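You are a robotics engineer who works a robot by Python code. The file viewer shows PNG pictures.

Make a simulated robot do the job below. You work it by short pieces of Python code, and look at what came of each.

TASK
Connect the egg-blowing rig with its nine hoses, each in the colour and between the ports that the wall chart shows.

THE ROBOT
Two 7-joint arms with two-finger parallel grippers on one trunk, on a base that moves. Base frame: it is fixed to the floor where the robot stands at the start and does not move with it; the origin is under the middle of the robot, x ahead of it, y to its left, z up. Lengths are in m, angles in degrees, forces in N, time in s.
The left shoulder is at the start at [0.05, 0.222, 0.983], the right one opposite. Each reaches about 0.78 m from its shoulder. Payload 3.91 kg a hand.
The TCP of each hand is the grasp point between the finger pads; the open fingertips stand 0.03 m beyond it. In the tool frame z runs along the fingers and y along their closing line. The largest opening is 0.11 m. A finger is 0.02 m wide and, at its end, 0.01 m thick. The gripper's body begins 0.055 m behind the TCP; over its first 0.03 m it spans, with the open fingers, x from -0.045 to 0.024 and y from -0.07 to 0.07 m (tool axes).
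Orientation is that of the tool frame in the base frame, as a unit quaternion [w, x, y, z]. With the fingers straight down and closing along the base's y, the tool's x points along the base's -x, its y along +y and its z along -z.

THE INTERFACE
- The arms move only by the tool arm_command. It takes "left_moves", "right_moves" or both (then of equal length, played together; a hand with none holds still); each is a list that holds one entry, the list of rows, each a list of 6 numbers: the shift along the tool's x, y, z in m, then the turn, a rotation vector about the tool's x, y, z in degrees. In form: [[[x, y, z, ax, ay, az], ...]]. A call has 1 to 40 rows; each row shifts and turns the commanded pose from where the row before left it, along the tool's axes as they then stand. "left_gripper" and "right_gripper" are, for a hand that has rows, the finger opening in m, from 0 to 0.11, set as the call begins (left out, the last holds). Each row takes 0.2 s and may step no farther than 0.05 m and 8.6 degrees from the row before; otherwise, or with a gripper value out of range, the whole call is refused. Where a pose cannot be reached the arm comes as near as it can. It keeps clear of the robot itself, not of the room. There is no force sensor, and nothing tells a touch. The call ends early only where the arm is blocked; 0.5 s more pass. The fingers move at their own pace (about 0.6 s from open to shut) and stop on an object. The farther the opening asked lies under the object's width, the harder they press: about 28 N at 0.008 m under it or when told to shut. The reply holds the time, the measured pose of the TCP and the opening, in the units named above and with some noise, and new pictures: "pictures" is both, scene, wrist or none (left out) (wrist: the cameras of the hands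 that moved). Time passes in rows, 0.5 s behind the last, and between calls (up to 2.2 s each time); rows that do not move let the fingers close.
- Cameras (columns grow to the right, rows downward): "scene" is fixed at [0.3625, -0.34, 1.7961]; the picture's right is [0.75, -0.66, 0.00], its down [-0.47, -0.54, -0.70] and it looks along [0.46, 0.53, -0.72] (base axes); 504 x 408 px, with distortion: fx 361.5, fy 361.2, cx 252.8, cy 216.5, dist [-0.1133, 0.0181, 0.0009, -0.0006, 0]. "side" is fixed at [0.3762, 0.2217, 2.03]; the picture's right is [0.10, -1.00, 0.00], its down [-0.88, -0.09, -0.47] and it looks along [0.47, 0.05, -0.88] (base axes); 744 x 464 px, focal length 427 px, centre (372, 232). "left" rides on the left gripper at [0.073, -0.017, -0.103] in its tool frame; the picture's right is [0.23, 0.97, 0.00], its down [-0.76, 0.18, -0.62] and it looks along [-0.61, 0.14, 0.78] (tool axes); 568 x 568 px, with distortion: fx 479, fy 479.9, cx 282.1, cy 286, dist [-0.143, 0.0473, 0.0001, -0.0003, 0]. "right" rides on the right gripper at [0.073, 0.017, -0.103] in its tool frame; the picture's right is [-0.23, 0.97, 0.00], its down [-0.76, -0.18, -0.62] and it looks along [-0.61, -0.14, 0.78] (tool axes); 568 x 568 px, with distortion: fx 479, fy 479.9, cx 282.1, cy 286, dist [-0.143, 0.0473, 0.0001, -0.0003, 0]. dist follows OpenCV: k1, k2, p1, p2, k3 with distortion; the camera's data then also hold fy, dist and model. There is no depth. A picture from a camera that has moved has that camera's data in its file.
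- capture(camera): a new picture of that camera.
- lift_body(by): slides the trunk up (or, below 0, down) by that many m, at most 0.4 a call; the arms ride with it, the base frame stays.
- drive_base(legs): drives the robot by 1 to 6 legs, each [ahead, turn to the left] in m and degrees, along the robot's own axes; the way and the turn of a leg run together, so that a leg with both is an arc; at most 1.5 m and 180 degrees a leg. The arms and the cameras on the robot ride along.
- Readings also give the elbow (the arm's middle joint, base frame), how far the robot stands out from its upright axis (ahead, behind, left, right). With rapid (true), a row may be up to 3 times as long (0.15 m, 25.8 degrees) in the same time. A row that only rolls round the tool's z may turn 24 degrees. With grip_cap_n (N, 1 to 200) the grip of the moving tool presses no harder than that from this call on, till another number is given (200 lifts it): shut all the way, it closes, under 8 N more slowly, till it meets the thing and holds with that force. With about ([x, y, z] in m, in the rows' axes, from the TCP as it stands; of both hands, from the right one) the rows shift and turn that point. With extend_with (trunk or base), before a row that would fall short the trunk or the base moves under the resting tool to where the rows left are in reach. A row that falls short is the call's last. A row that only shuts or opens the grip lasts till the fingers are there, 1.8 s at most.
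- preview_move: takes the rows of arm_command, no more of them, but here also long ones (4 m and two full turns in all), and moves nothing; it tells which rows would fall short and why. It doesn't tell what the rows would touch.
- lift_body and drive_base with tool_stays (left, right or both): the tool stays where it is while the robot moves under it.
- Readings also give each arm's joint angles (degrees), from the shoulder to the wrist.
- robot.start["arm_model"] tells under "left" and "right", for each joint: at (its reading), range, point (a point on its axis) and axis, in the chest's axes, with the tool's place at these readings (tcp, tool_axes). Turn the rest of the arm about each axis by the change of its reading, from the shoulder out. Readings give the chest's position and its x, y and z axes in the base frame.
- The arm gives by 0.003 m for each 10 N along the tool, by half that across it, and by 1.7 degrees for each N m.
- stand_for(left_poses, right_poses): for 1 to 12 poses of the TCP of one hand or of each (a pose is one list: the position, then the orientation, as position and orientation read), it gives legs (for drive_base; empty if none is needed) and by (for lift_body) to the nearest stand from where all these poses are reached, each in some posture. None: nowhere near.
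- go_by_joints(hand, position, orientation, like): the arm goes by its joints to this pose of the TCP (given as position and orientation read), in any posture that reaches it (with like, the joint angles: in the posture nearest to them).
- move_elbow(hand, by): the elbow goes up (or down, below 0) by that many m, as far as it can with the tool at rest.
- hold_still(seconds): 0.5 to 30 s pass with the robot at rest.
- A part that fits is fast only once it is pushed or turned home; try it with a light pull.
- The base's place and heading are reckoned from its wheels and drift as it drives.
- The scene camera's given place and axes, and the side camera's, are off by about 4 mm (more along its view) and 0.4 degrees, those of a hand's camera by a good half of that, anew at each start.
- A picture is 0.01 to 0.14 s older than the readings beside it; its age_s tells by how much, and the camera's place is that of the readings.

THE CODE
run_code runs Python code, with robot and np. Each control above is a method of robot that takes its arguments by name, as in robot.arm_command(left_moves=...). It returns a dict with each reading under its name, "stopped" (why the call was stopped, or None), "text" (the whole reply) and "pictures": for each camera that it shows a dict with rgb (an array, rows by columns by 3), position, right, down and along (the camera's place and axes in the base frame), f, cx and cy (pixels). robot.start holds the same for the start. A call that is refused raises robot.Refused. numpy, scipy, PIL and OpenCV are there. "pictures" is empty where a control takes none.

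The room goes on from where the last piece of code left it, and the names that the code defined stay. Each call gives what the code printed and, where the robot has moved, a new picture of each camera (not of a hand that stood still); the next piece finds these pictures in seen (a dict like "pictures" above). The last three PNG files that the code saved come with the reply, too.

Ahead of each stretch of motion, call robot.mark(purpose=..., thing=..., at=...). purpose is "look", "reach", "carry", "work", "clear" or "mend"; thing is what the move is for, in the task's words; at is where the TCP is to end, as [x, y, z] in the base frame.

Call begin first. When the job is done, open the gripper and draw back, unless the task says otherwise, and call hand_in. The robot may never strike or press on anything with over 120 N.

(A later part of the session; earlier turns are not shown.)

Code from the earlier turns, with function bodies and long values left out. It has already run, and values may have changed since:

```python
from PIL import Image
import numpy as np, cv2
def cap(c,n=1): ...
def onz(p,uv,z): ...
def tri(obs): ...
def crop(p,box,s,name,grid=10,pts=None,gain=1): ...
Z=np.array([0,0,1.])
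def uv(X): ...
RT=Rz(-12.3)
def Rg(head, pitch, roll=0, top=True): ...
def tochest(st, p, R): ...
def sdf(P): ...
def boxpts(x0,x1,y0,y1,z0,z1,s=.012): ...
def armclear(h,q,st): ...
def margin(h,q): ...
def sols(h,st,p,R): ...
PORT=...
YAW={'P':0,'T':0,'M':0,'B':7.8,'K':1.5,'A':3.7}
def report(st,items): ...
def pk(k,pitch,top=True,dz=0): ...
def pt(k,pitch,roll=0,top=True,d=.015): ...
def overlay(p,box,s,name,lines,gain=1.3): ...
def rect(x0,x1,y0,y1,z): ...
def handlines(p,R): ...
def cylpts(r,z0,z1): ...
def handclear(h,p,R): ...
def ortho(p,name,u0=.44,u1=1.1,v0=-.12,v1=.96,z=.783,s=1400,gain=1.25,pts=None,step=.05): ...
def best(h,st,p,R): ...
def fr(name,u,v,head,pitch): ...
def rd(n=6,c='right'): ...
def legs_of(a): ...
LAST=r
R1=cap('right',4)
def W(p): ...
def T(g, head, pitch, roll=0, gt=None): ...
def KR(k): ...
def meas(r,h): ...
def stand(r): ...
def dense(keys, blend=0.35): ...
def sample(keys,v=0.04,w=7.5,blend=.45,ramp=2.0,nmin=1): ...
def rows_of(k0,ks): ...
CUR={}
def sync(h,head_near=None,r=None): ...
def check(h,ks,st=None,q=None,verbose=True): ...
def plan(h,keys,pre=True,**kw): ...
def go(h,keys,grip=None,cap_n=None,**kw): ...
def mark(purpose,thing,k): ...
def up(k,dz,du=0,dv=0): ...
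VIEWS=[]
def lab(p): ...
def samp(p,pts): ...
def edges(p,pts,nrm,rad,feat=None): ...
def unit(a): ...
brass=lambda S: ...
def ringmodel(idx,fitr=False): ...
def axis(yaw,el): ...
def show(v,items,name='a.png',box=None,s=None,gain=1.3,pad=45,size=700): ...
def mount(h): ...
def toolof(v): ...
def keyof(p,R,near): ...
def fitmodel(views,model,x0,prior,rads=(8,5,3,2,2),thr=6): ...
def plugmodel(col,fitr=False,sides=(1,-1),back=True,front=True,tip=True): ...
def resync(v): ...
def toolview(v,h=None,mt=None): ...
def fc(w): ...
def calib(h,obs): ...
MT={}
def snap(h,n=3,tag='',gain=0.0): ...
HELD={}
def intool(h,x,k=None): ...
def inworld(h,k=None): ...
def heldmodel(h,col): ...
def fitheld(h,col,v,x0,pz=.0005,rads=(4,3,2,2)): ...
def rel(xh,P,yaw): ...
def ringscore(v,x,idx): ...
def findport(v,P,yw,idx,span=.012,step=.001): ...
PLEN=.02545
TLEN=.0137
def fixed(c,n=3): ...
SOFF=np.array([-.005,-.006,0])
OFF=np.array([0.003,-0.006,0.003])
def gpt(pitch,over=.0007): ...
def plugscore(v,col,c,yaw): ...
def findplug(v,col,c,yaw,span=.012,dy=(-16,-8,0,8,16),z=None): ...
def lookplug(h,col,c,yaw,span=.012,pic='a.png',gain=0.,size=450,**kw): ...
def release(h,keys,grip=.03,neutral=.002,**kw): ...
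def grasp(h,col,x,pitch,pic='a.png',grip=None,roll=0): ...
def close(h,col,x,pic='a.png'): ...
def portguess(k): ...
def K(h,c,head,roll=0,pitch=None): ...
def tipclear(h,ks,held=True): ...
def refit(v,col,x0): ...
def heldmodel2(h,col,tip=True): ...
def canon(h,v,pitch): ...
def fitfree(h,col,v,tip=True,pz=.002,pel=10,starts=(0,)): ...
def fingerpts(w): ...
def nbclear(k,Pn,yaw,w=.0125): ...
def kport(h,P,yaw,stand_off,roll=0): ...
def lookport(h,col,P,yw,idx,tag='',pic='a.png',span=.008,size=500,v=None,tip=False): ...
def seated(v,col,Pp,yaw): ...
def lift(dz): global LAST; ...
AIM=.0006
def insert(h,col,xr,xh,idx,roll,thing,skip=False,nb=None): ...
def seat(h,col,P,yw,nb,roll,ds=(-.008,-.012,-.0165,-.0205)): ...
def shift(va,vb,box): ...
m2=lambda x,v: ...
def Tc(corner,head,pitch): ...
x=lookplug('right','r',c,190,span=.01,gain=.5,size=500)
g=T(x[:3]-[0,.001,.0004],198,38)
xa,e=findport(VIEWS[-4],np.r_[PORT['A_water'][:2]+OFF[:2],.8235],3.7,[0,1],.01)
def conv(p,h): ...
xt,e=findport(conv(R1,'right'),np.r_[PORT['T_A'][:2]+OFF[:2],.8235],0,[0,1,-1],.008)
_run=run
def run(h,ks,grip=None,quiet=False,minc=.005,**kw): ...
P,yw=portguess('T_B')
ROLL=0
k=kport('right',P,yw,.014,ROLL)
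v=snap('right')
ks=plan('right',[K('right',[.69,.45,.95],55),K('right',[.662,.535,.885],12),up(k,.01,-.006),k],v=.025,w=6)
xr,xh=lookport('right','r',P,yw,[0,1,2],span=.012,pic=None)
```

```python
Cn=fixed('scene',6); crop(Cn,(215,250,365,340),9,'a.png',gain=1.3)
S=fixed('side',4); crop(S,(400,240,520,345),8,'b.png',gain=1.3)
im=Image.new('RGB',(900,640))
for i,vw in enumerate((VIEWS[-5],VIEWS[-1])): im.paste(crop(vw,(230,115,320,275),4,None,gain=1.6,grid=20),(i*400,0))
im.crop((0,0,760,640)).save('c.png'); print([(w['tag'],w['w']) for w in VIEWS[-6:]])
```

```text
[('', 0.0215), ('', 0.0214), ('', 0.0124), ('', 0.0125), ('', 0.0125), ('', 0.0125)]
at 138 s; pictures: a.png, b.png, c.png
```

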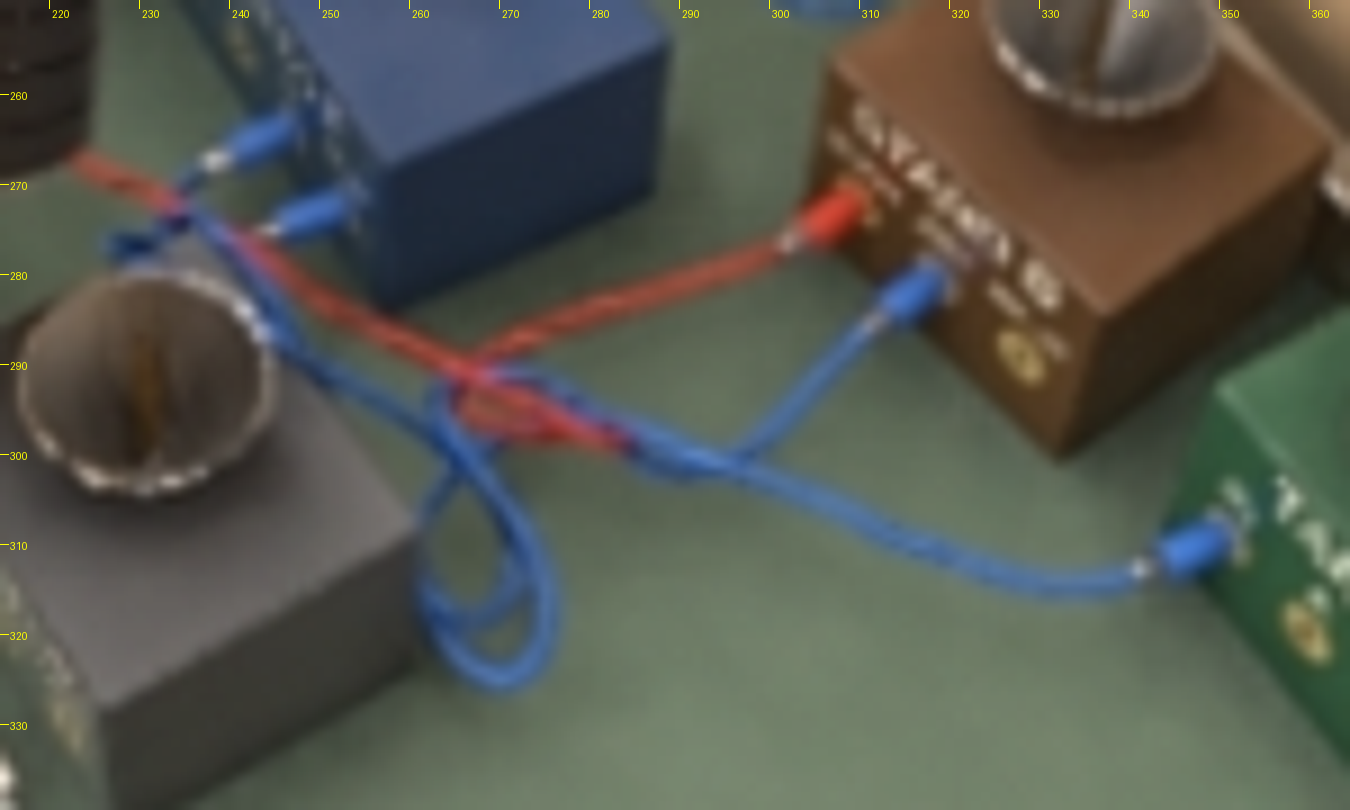

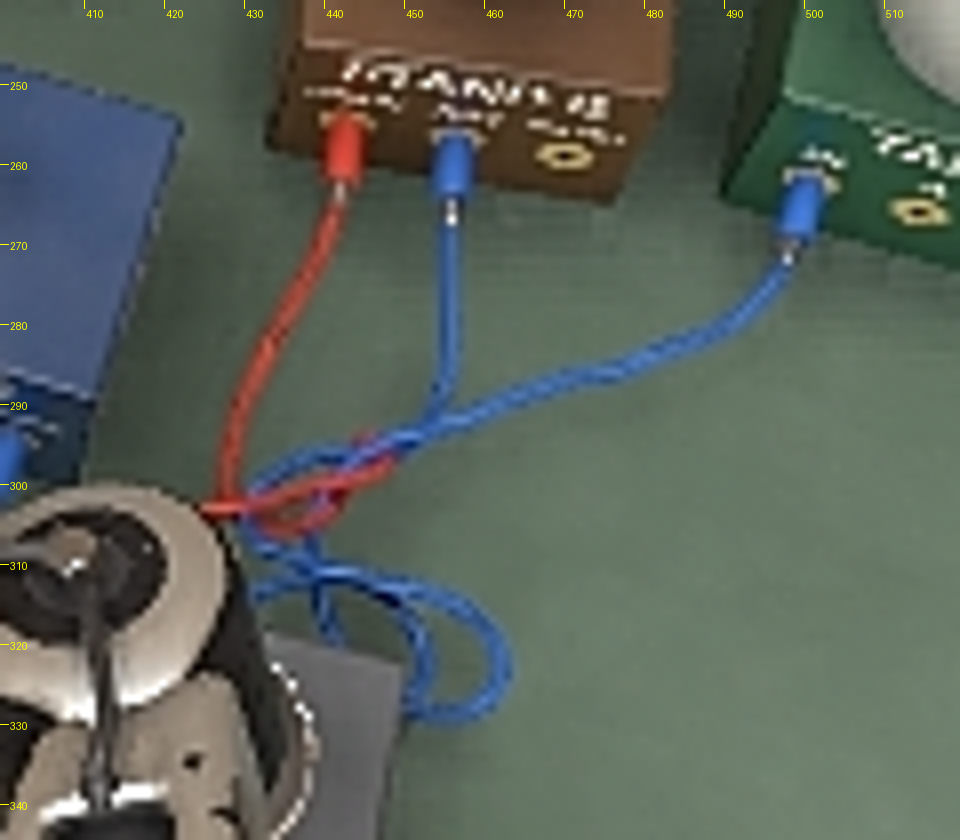

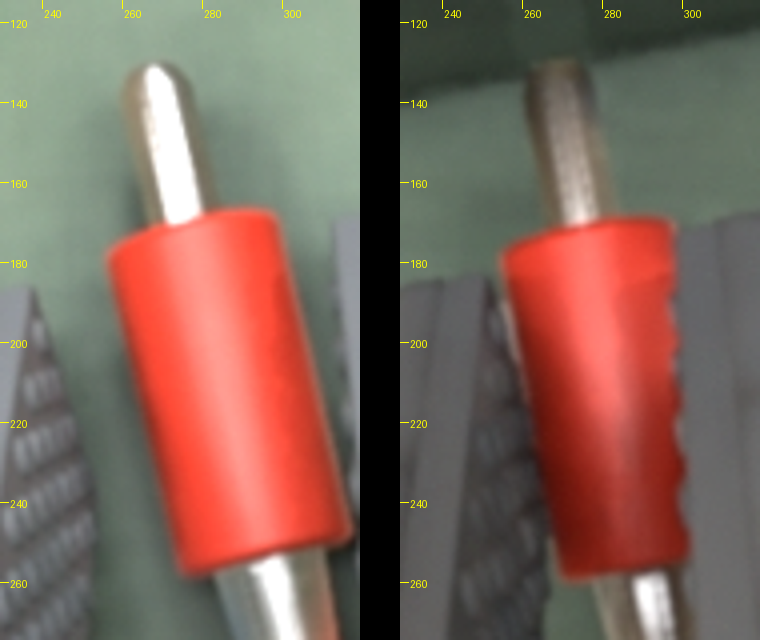

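```python
keep=HELD['right']
old=[w for w in VIEWS if abs(w['cmd'][4]-35)<.8 and abs(w['w']-.0125)<3e-4 and w['cmd'][1]<.3]
HELD['right']=(np.array([-0.0004,0.0005,0.0268]),np.array([0.8185,-0.0083,0.5744]))
print('earlier red',[fitfree('right','r',w,False,pz=.003,pel=.5)[1] for w in old[:4]])
HELD['right']=keep
print('this red',[fitfree('right','r',w,False,pz=.003,pel=.5)[1] for w in (VIEWS[-4],VIEWS[-1])])
def depthlook(h,col,P,yw,idx,bias):
    v=snap(h); hn,d,e2,sh=fitfree(h,col,v,False,pz=.0001,pel=.2); keep=HELD[h]; HELD[h]=hn; xh=inworld(h); HELD[h]=keep
    n=axis(yw,0); s=np.cross(Z,n); tip=xh[:3]+n*(PLEN/2+TLEN)-s*bias[1]/1e3-Z*bias[2]/1e3
    sc=[(ringscore(v,np.r_[tip-n*dd,yw],idx),dd) for dd in np.arange(.006,.0151,.0002)]; b=max(sc)
    xr,e=fitmodel([v],ringmodel(idx),np.r_[tip-n*b[1],yw],[.002,.0004,.0004,.6],rads=(2.5,2,2),thr=4)
    r=rel(np.r_[xh[:3],yw,0],xr[:3],xr[3]); print('depth %.2f (coarse %.1f)'%(r[0],b[1]*1e3),r[1:],e,'slip',d[0],'lag %.1f'%((xr[:3]-P)@n*1e3),'err',np.round(v['err'][:3]*1e3,1)); return r[0]
def seat(h,col,P,yw,idx,roll,bias,ds=(-.008,-.012,-.0165,-.0205)):
    n=axis(yw,0); d=ds[-1]; home=13.2-.25*max(0,np.hypot(*bias[1:])-.6)
    run(h,[kport(h,P,yw,d_,roll) for d_ in ds],quiet=True); r=depthlook(h,col,P,yw,idx,bias)
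    while r<home and d>-.0235:
        d-=.0025; run(h,[kport(h,P,yw,d,roll)],quiet=True); r_=r; r=depthlook(h,col,P,yw,idx,bias)
        if r-r_<.15: break
    if r<12.7: crop(VIEWS[-1],(215,115,325,225),6,'a.png',gain=2); print('NOT HOME'); return False
    run(h,[kport(h,P,yw,d_,roll) for d_ in(-.016,-.0115)],quiet=True); r2=depthlook(h,col,P,yw,idx,bias); ok=r2>max(12.6,min(r,13.5)-.5)
    crop(VIEWS[-1],(215,135,335,205),3,'a.png',gain=1.8,grid=0)
    print('HOLDS' if ok else 'CAME LOOSE',r,r2); return ok
def insert(h,col,xr,xh,idx,roll,thing,skip=False):
    HELD[h]=intool(h,xh); P,yw=xr[:3].copy(),xr[3]
    dz=Rg(yw,0,roll)[:,2]*-AIM; n=axis(yw,0)
    mark('work',thing,kport(h,P,yw,-TLEN,roll))
    def off(xr,xh):
        r=rel(xh,xr[:3],xr[3]); return r,np.hypot(r[1]-1e3*dz@np.cross(Z,n),r[2]-1e3*dz[2])
    if not skip:
        run(h,sample([CUR[h],kport(h,P+dz,yw,.007,roll),kport(h,P+dz,yw,.002,roll)],v=.007,ramp=1),quiet=True)
        xr,xh=lookport(h,col,P,yw,idx,pic=None,span=.004); P=xr[:3].copy()
    r,o=off(xr,xh); assert o<5 and -7<r[0]<0.5
    for i in range(2):
        if o<1.1: break
        run(h,[kport(h,P+dz,yw,min(.002,max(.001,-r[0]/1e3-.0005)),roll)],quiet=True)
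        xr,xh=lookport(h,col,P,yw,idx,pic=None,span=.004); P=xr[:3].copy(); r,o=off(xr,xh)
    first=[.0013] if o>.6 and r[0]<-1.3 else []
    run(h,[kport(h,P+dz,yw,d,roll) for d in first+[.0002,-.002,-.0045]],quiet=True)
    xr,xh=lookport(h,col,P,yw,idx,pic=None,span=.005); r=rel(xh,xr[:3],xr[3])
    INS.update(P=P+dz,yw=yw,r=r,xr=xr,xh=xh)
    if r[0]<1.5:
        crop(VIEWS[-1],(215,85,325,195),6,'a.png',gain=2); print('NOT IN'); return False
    return seat(h,col,P+dz,yw,idx,roll,r)
INS={}
```

```text
earlier red [array([-0.2, -0.1,  0.8, -0.4, -0. ]), array([-0.4,  0. ,  0.3, -0.3,  0. ]), array([-0.4,  0. ,  0.4, -0.1,  0. ]), array([-0.4,  0. ,  0.3, -0.2, -0. ])]
this red [array([-0.2, -0.1,  0.9, -0.3,  0. ]), array([-0.6, -0.1,  0.9,  0.7,  0. ])]
at 138 s; pictures: none, as the robot has not moved
```

```python
AIM=.0002
insert('right','r',xr,xh,[0,1,2],ROLL,'red hose into TRAP B'); AIM=.0006
```

```text
port [ 0.7151  0.5519  0.8244 -0.9473] (0.12, 113, 120) plug moved [-0.   0.   0.1 -0.1 -0. ] (0.07, 32, 32) tip rel [-3.22 -0.78  0.04] yaw/el rel -0.1 -0.0 err [ 0.2 -0.4  0.8]
port [ 0.7164  0.5518  0.8253 -1.0126] (0.24, 115, 120) plug moved [ 0.  -0.   0.1  0.2 -0. ] (0.08, 32, 32) tip rel [ 3.18  0.12 -0.67] yaw/el rel 0.2 -0.0 err [-0.8 -0.1 -1. ]
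depth 13.49 (coarse 13.4) [ 0.05 -0.59] (0.32, 93, 120) slip -0.1 lag 6.9 err [-6.6  0.3 -0.5]
depth 13.34 (coarse 13.4) [ 0.01 -0.46] (0.27, 99, 120) slip -0.1 lag -2.0 err [ 2.8 -0.1 -0.8]
HOLDS 13.49 13.34
at 142 s; pictures: scene, right, side, a.png
```

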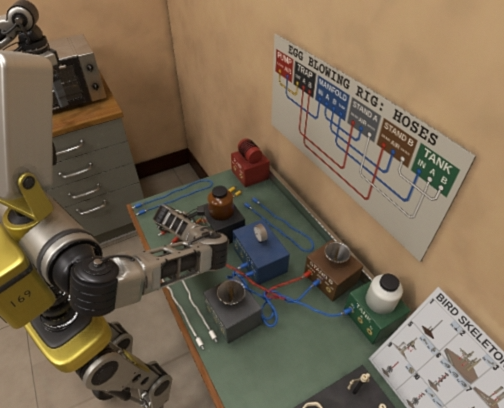

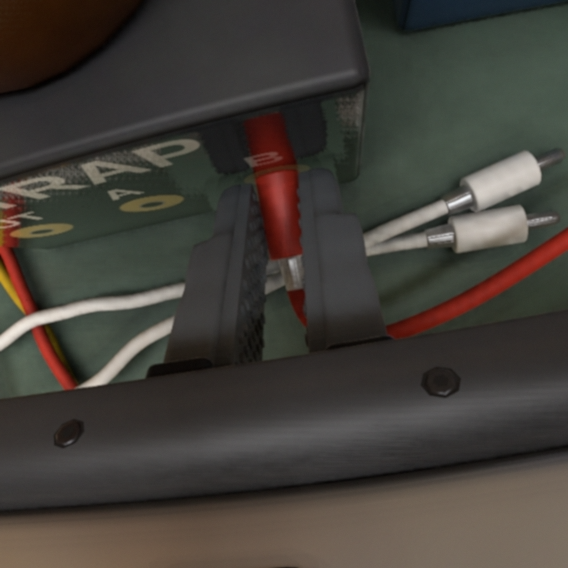

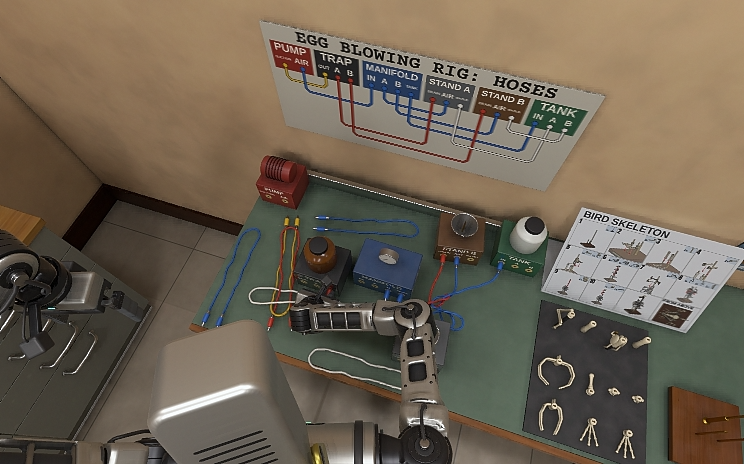

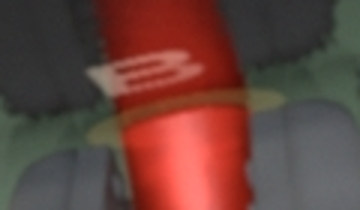

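```python
vL=conv(cap('left',3),'left')
im=ortho(vL,'a.png',.52,.78,.58,.88,z=.785,s=2800,step=.02)
st_=stand(LAST)
for hd,pitch in ((90,35),(90,45),(75,35),(75,45),(60,45)):
    g=Tc([.617,.765,.784],hd,pitch); b=best('right',st_,g[:3],KR(g)); print(hd,pitch,b,handclear('right',g[:3]-OFF,KR(g)))
```

```text
90 35 (np.float64(8.494631539310353), array([  56.6715,  -14.5054,  -88.37  ,   39.769 , -107.8902,   38.3647,  -18.9768])) (np.float64(0.048516941638421206), 'T:body')
90 45 (np.float64(14.837578258886433), array([  53.1557,   -8.1624,  -87.5414,   47.1199, -106.6852,   28.023 ,  -22.096 ])) (np.float64(0.04059797974644663), 'table:body')
75 35 (np.float64(9.205953599653398), array([  58.3064,  -13.794 ,  -95.9577,   46.6101, -124.7511,   36.9656,   16.6826])) (np.float64(0.049001969784637334), 'table:body')
75 45 (np.float64(15.276771107288226), array([  53.7289,   -7.7232,  -93.7298,   54.4273, -140.6365,   28.4952,   26.335 ])) (np.float64(0.04059797974644663), 'table:body')
60 45 (np.float64(9.039854822799072), array([  61.4919,  -12.8765, -111.2283,   55.7622, -154.9601,   35.0846,   70.4736])) (np.float64(0.04059797974644663), 'table:body')
at 142 s; pictures: a.png
```

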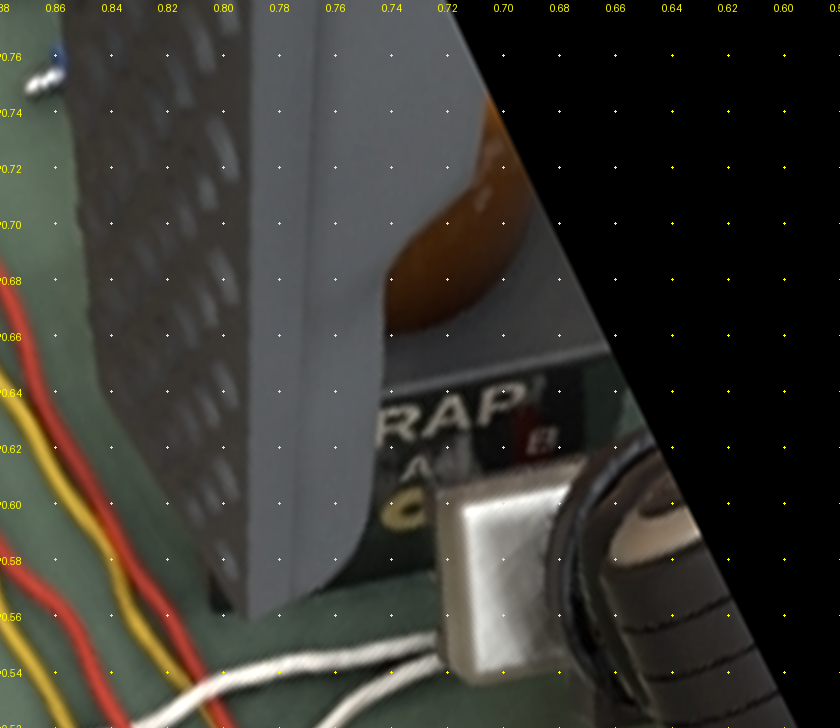

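```python
_ortho=ortho
def ortho(p,name,*a,**k):
    if 'h' in p:
        p=dict(p)
        for kk in ('position','right','down','along'): p[kk]=RT@p[kk]
    return _ortho(p,name,*a,**k)
pre=Tc([.615,.762,.835],85,42)
ks=release('right',[np.r_[.61,.60,.92,35,40,0],pre],v=.03,w=7); assert tipclear('right',ks[3:],False)>.004
print(robot.preview_move(right_moves=[rows_of(CUR['right'],ks)])['text'])
mark('reach','white hose loop',Tc([.615,.762,.783],85,42))
run('right',ks,grip=.026)
v=snap('right',gain=.7)
ortho(v,'a.png',.56,.72,.68,.86,z=.785,s=4000,step=.01)
```

```text
rows 18 hand (np.float64(0.033), 'T:body', 0) arm 0.072 margin 16 bad [] q [  73.   -7. -112.   61. -109.   24.   17.]
fingers/plug (0.014, 'T', 0)
every row is in reach
t=145.7 err mm [ 1.3 -0.7 -1.1] deg [ 0.22 -0.07 -0.43] w=0.0269 q=[78.5, -10.6, -123.4, 60.1, -102.1, 16.2, 22.4] zc=1.2262 stop=None
at 146 s; pictures: scene, right, side, a.png
```

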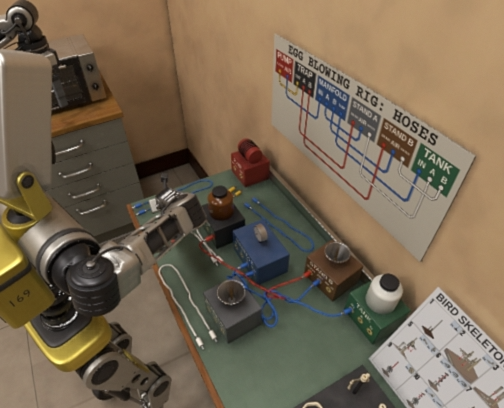

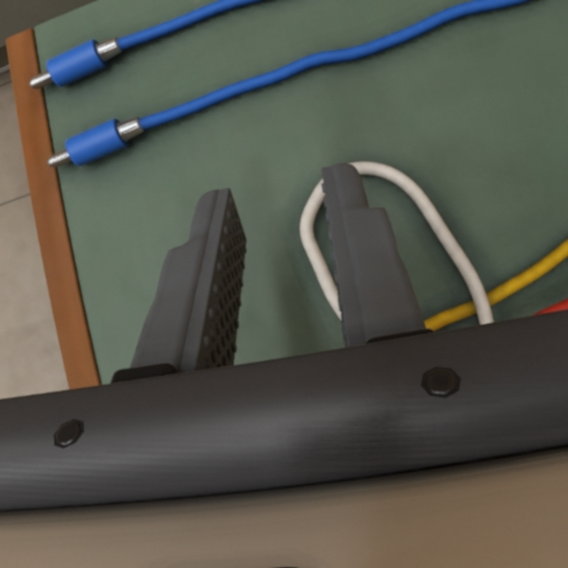

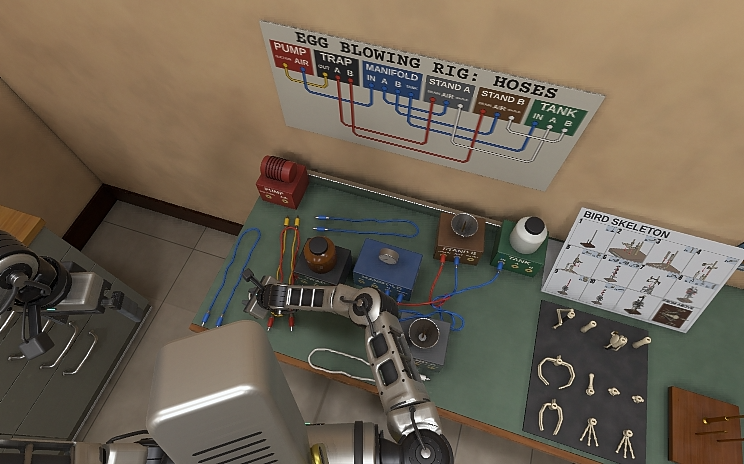

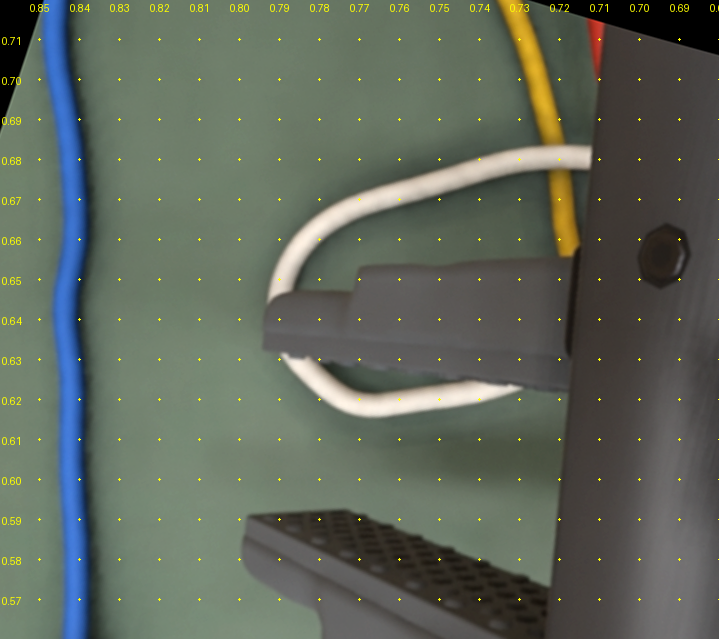

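```python
g=Tc([.620,.754,.7815],95,42)
ks=sample([CUR['right'],up(g,.015),g],v=.018,w=4); check('right',ks); run('right',ks,grip=.02)
run('right',[CUR['right']],grip=0.)
w=LAST['right_gripper_width']; assert .002<w<.006,w
mark('carry','white hose, out of the pile',np.r_[.55,.07,.83])
ks=plan('right',[Tc([.60,.765,.86],95,42),Tc([.585,.76,.97],92,45)],v=.022); run('right',ks)
crop(fixed('scene'),(130,150,270,300),6,'a.png',gain=1.3)
ortho(cap('left',2) | {},'b.png',.48,.9,.42,.92,z=.785,s=1600)
```

```text
rows 6 hand (np.float64(0.031), 'T:body', 4) arm 0.040 margin 14 bad [] q [ 58.  -9. -97.  43. -87.  28. -35.]
t=147.3 err mm [-1.7 -1.   0.8] deg [ 0.1   0.05 -0.24] w=0.0195 q=[63.1, -9.3, -107.0, 44.8, -76.7, 24.0, -33.9] zc=1.222 stop=None
t=148.0 err mm [-1.9 -1.   0.5] deg [ 0.1   0.05 -0.24] w=0.0049 q=[63.1, -9.3, -107.0, 44.8, -76.7, 24.0, -33.9] zc=1.222 stop=None
rows 11 hand (np.float64(0.033), 'T:body', 0) arm 0.042 margin 14 bad [] q [  80.    1.  -95.   81. -108.   39.   13.]
preview: every row is in reach
t=150.6 err mm [-0.5 -0.7  0.6] deg [-0.54  0.01  0.15] w=0.0049 q=[96.8, -3.2, -115.3, 81.2, -92.5, 22.3, 18.5] zc=1.2201 stop=None
at 151 s; pictures: scene, right, side, a.png, b.png
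```

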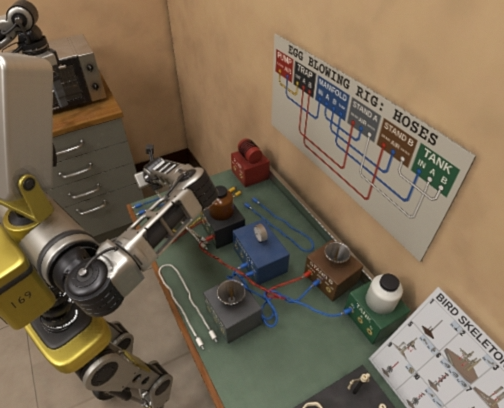

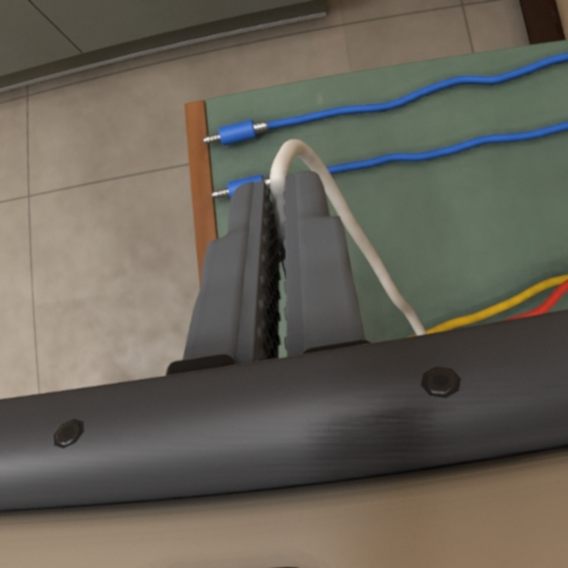

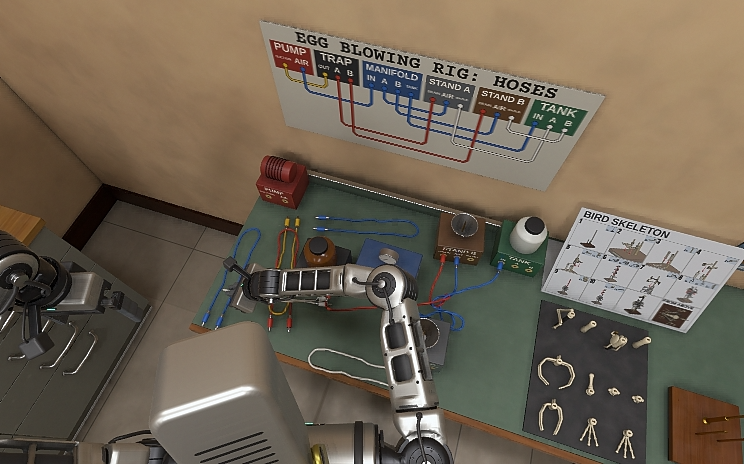

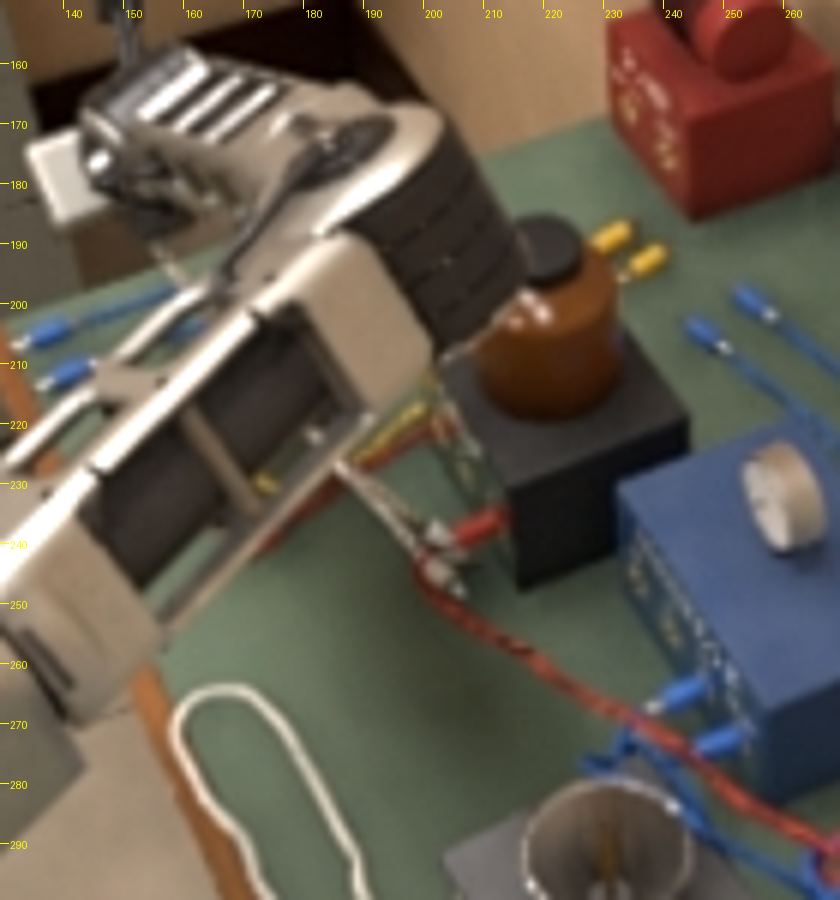

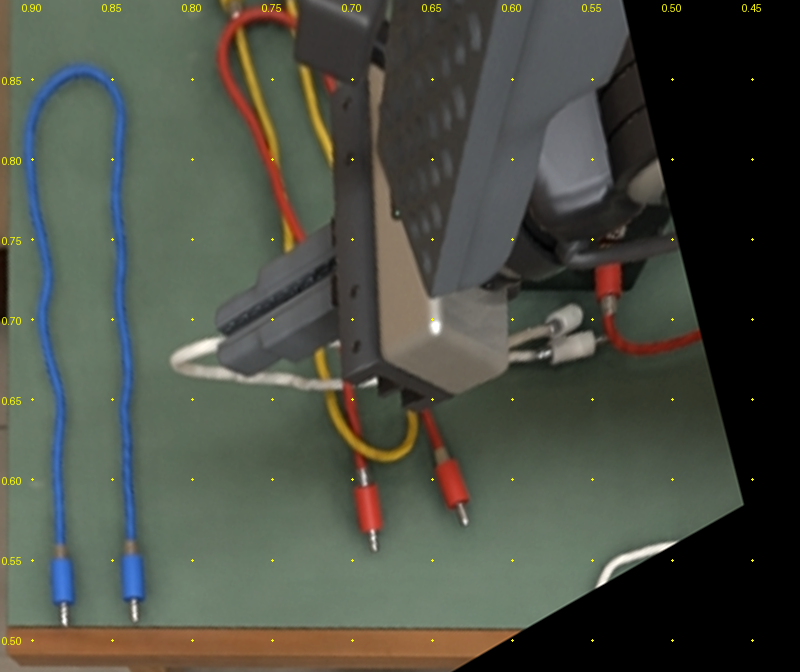

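```python
ks=plan('right',[Tc([.60,.76,1.17],92,52)],v=.02); run('right',ks)
crop(fixed('scene'),(130,150,270,300),5,'a.png',gain=1.3)
crop(cap('left',2),(0,0,330,330),2.5,'b.png',gain=1.3,grid=20)
```

```text
rows 12 hand (np.float64(0.12), 'Tcyl:body', 0) arm 0.150 margin 21 bad [] q [102.   5. -87.  83. -86.  44.   9.]
preview: every row is in reach
t=153.5 err mm [ 1.3  2.3 -0.7] deg [0.09 0.2  0.11] w=0.0046 q=[108.6, 4.6, -96.4, 82.5, -75.5, 35.9, 6.0] zc=1.2238 stop=None
at 156 s; pictures: scene, right, side, a.png, b.png
```

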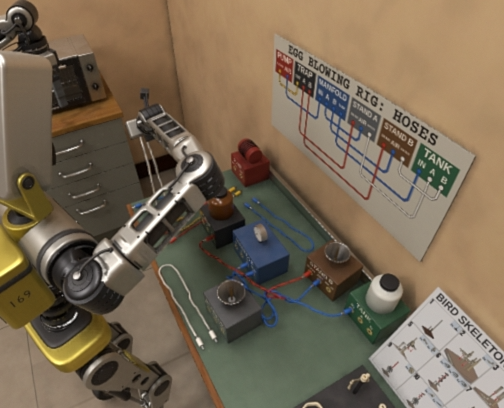

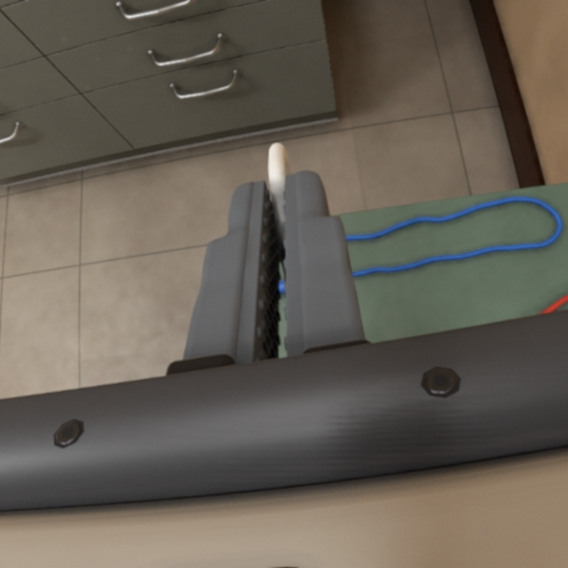

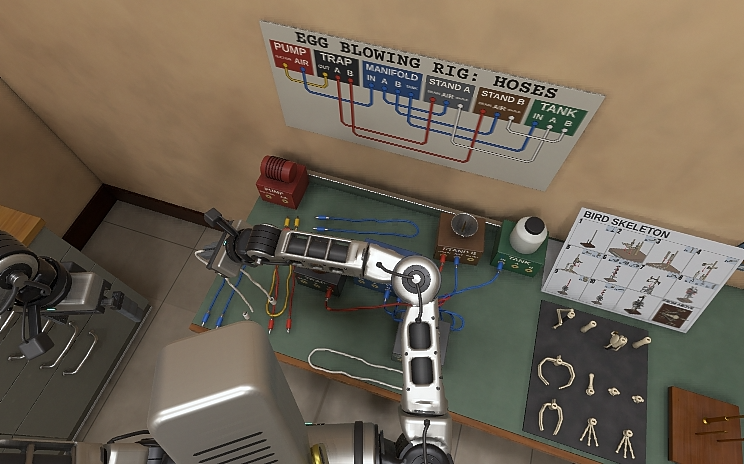

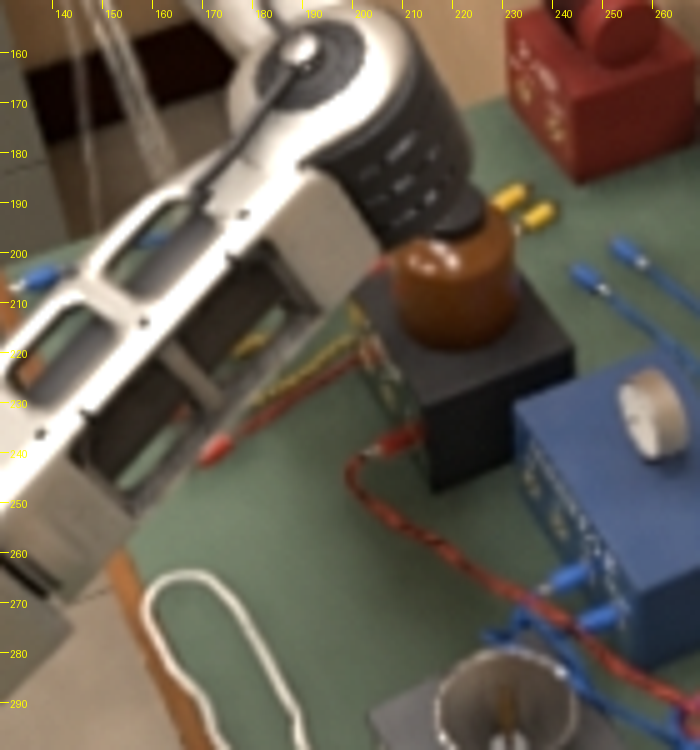

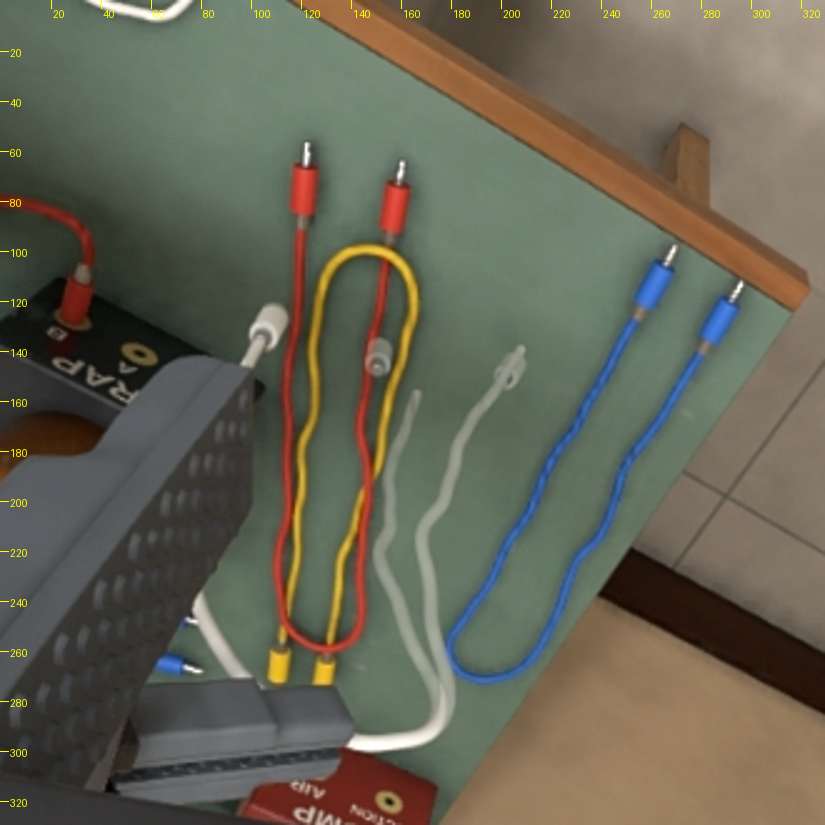

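```python
k_a=[Tc([.61,.68,1.33],90,58),Tc([.66,.40,1.36],85,58),Tc([.76,.14,1.35],80,58),Tc([.85,.06,1.29],78,55)]
k_b=[Tc([.85,.06,1.18],78,52),Tc([.66,.06,.99],80,46),Tc([.515,.06,.83],82,42),Tc([.51,.06,.792],82,42)]
ksA=sample([CUR['right']]+k_a,v=.026,w=6,ramp=4); q=check('right',ksA); ksB=sample([ksA[-1]]+k_b,v=.024,w=6,ramp=3); check('right',ksB,q=q)
al=np.vstack([ksA,ksB]); print(robot.preview_move(right_moves=[rows_of(CUR['right'],al[np.linspace(0,len(al)-1,40).astype(int)])])['text'])
```

```text
rows 37 hand (np.float64(0.244), 'Tcyl:body', 0) arm 0.297 margin 1 bad [34, 35, 36] q [ 125.   54. -119.    9.  -27.  114.  -84.]
rows 29 hand (np.float64(0.052), 'table:body', 28) arm 0.127 margin 1 bad [0, 1, 2] q [  74.  106. -142.   97.  -13.   40. -144.]
right hand would fall short: row 22, 23, 24 (row 22: joint 6 at its end (1 is at the shoulder); short by 0.027 m and 1.0 degrees; another posture of the arm reaches the last pose; with extend_with the robot looks for a place from which the rows are in reach)
at 159 s; pictures: scene, side
```

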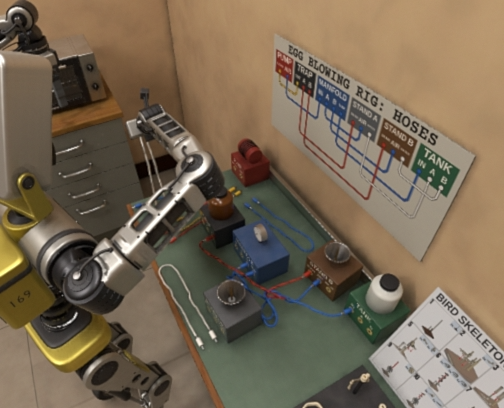

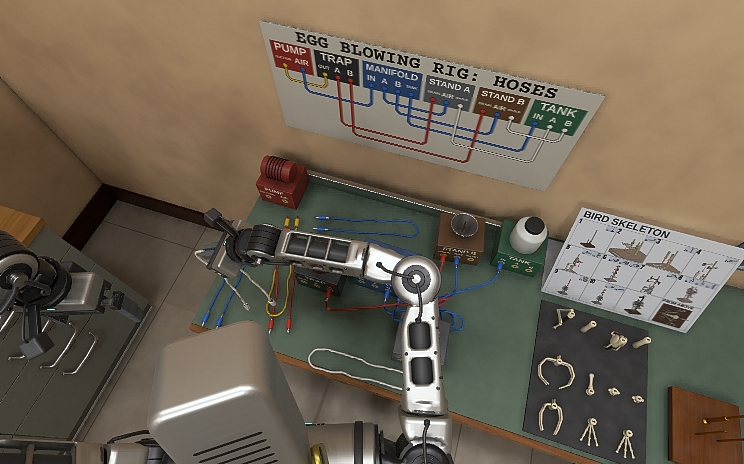

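```python
k_a=[Tc([.61,.68,1.33],88,58),Tc([.66,.40,1.36],75,58),Tc([.76,.15,1.35],62,58),Tc([.83,.06,1.27],58,55)]
k_b=[Tc([.83,.06,1.18],60,52),Tc([.655,.06,.99],72,46),Tc([.515,.06,.83],80,42),Tc([.51,.06,.792],80,42)]
ksA=sample([CUR['right']]+k_a,v=.026,w=6,ramp=4); q=check('right',ksA); ksB=sample([ksA[-1]]+k_b,v=.024,w=6,ramp=3); check('right',ksB,q=q)
al=np.vstack([ksA,ksB]); tx=robot.preview_move(right_moves=[rows_of(CUR['right'],al[np.linspace(0,len(al)-1,40).astype(int)])])['text']; print(tx)
assert tx.startswith('every')
run('right',ksA)
```

```text
rows 37 hand (np.float64(0.244), 'Tcyl:body', 0) arm 0.297 margin 23 bad [] q [110.  82. -73.  60. -60.  92. -49.]
rows 28 hand (np.float64(0.052), 'table:body', 27) arm 0.127 margin 4 bad [] q [  76.  107. -143.   97.  -14.   39. -143.]
every row is in reach
t=168.8 err mm [0.6 0.1 0.9] deg [-0.13  0.07  0.32] w=0.0046 q=[119.0, 81.5, -83.4, 60.0, -57.8, 90.7, -50.0] zc=1.2237 stop=None
at 169 s; pictures: scene, right, side
```

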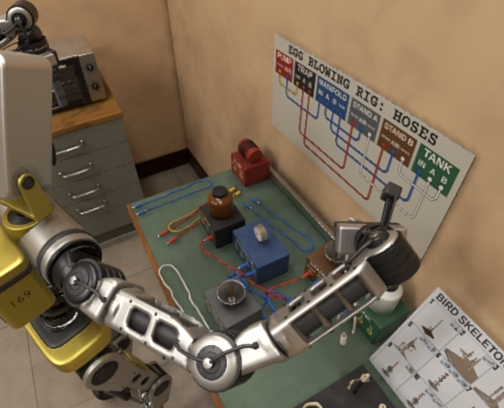

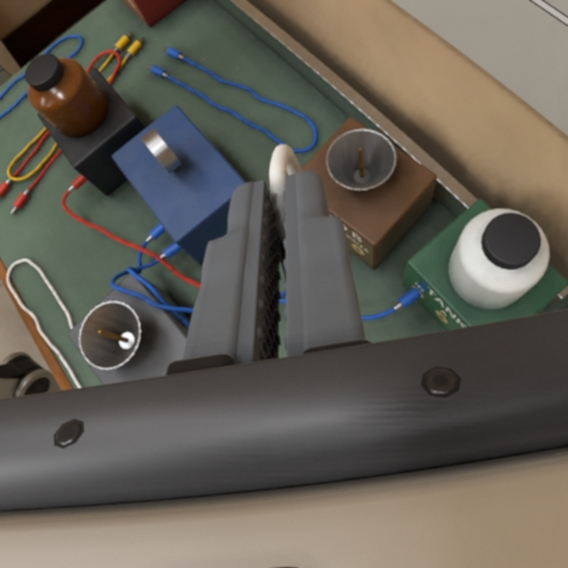

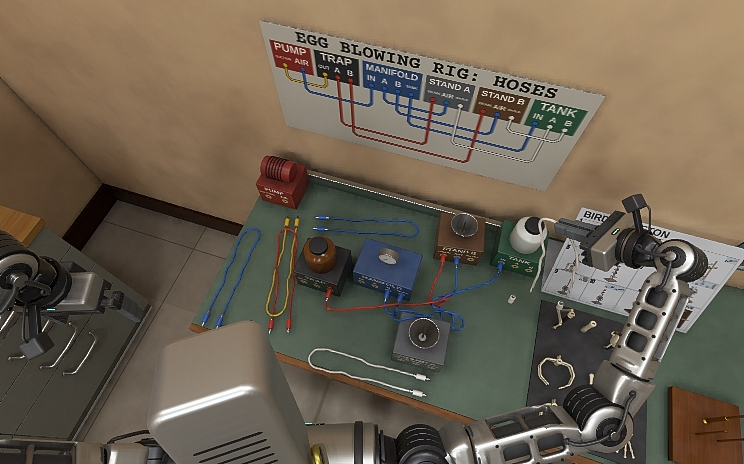

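```python
Sa=cap('side',1); Ca=cap('scene',1); Sb=cap('side',1)
im=Image.new('RGB',(1500,840))
im.paste(crop(seen['side'],(490,200,580,320),7,None),(0,0)); im.paste(crop(Sb,(490,200,580,320),7,None),(630,0)); im.crop((0,0,1260,840)).save('a.png')
crop(Ca,(300,215,400,360),6,'b.png',gain=1.2); print(seen['side']['age_s'],Sb['age_s'])
```

```text
0.128 0.128
at 173 s; pictures: a.png, b.png
```

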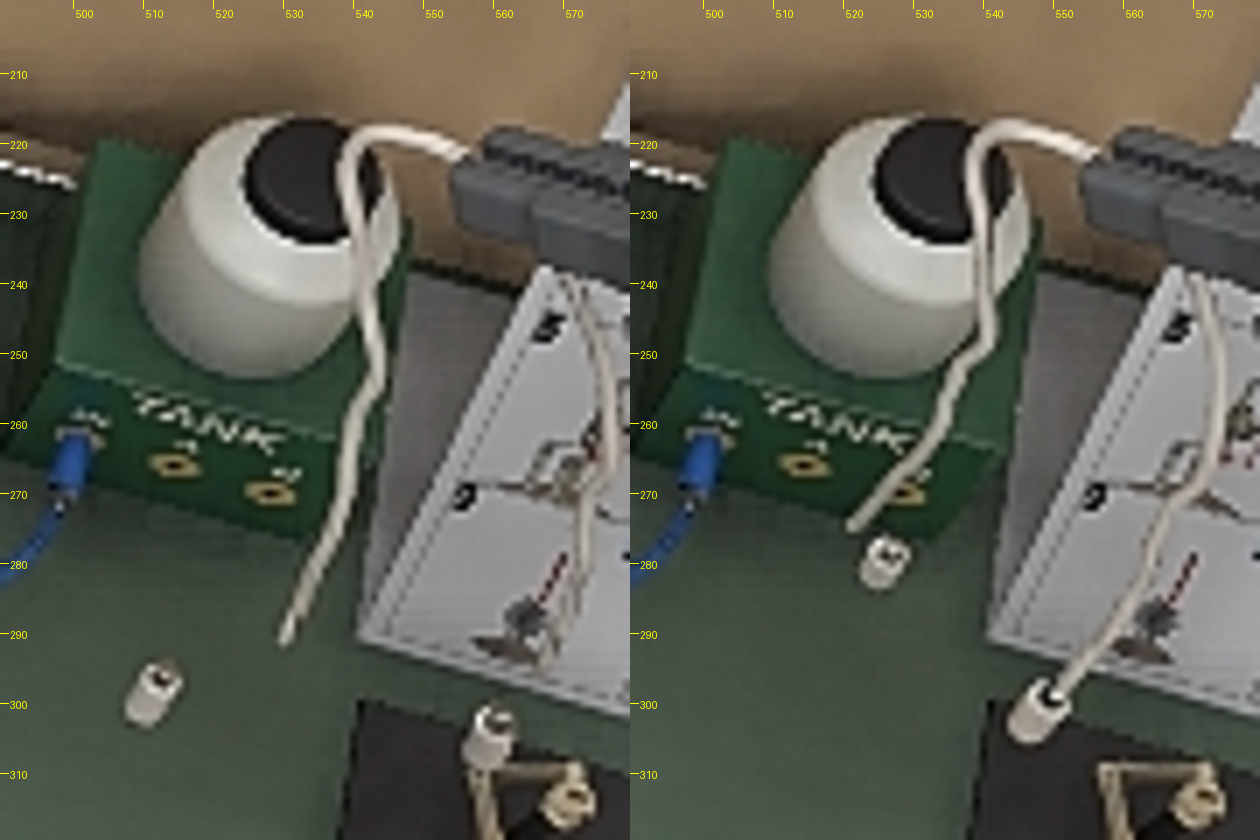

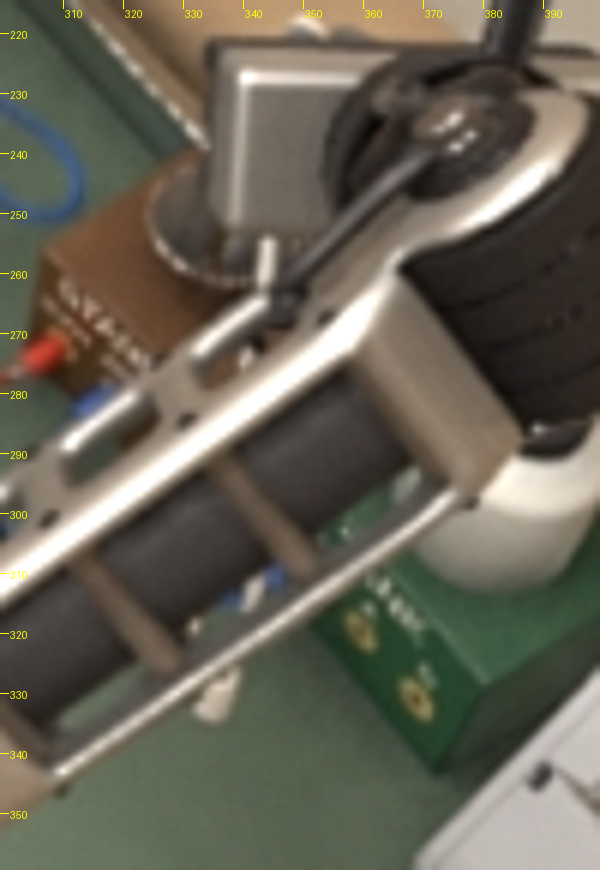

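```python
def whiteplugs(p):
    a=p['rgb'][255:330,490:580].astype(int); m=((a.min(-1)>150)&(a[...,0]-a[...,2]>4)).astype(np.uint8); m=cv2.morphologyEx(m,cv2.MORPH_OPEN,np.ones((4,4),np.uint8))
    n_,l_,s_,c_=cv2.connectedComponentsWithStats(m); return [np.round(c+[490,255],0) for c,s in zip(c_[1:],s_[1:]) if s[4]>14 and c[1]>12]
LAST=robot.hold_still(seconds=5)
for i in range(3):
    p=cap('side',1); print(whiteplugs(p))
print(uv(onz(p,(522,285),.885))+SOFF,uv(onz(p,(552,300),.955))+SOFF)
crop(p,(490,230,580,320),5,'a.png')
```

```text
[]
[]
[]
[0.871  0.0201 0.885 ] [ 0.8191 -0.0448  0.955 ]
at 180 s; pictures: scene, side, a.png
```

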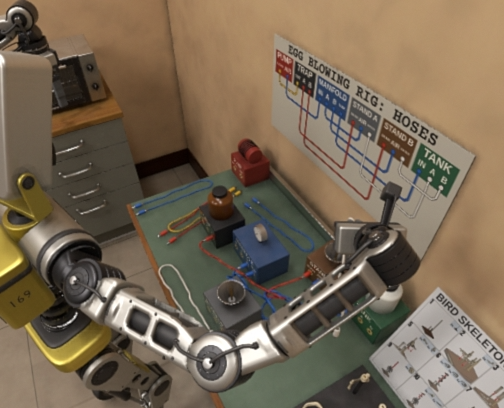

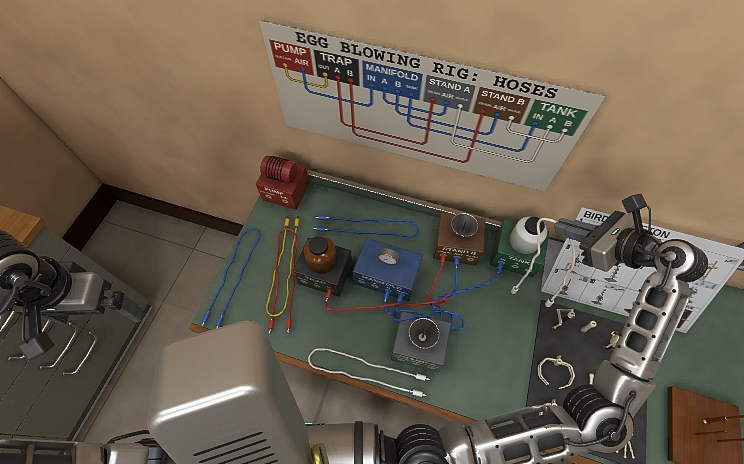

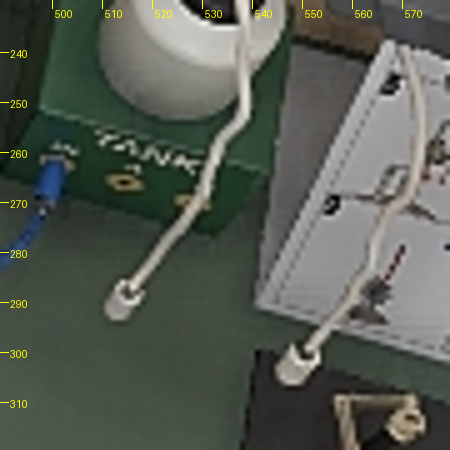

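```python
pc=cap('scene',1)
for a in ((514.5,289.5),(549,302)): X,e=tri([(p,a),(pc,(337,332))]); print(uv(X),e)
for z in (1.24,1.26): print(uv(onz(p,(538,228),z))+SOFF,uv(onz(p,(573,255),z-.03))+SOFF)
crop(pc,(315,300,375,350),8,'a.png',gain=1.2)
k_b=[Tc([.815,.10,1.19],62,52),Tc([.655,.095,1.0],72,46),Tc([.52,.085,.835],80,42),Tc([.51,.082,.792],80,42)]
ksB=plan('right',k_b,v=.018,w=6,ramp=4)
```

```text
[0.8629 0.0384 0.856 ] [0.0059, 0.0059]
[ 0.7849 -0.0125  1.0177] [0.0021, 0.0021]
[0.8376 0.0908 1.24  ] [0.8143 0.0041 1.21  ]
[0.8244 0.0959 1.26  ] [0.8022 0.0111 1.23  ]
rows 37 hand (np.float64(0.052), 'table:body', 36) arm 0.127 margin 8 bad [] q [  68.  104. -138.  101.   -7.   34. -147.]
preview: every row is in reach
at 180 s; pictures: scene, side, a.png
```

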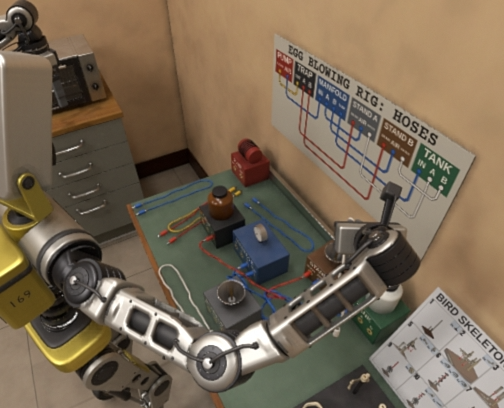

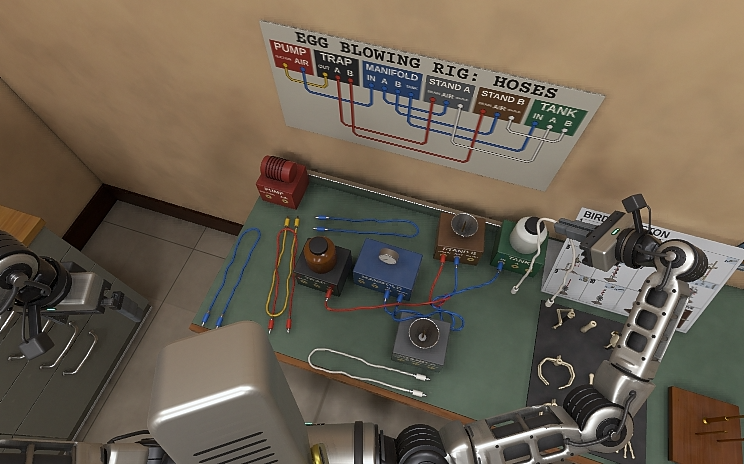

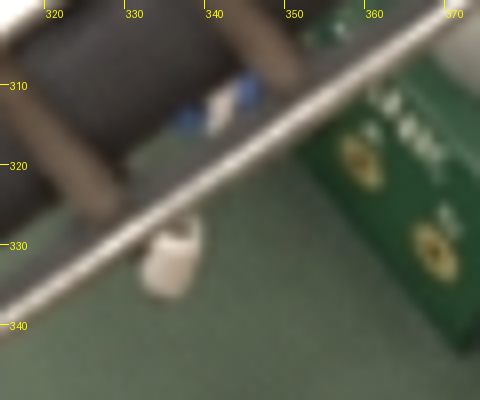

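```python
run('right',ksB)
ortho(fixed('side',1),'a.png',.46,1.0,-.12,.35,z=.788,s=1400)
```

```text
t=187.9 err mm [0.2 1.4 2.3] deg [0.17 0.25 0.02] w=0.0046 q=[111.3, 133.5, -146.9, 101.8, -65.8, 56.5, -106.4] zc=1.2234 stop=None
at 188 s; pictures: scene, right, side, a.png
```

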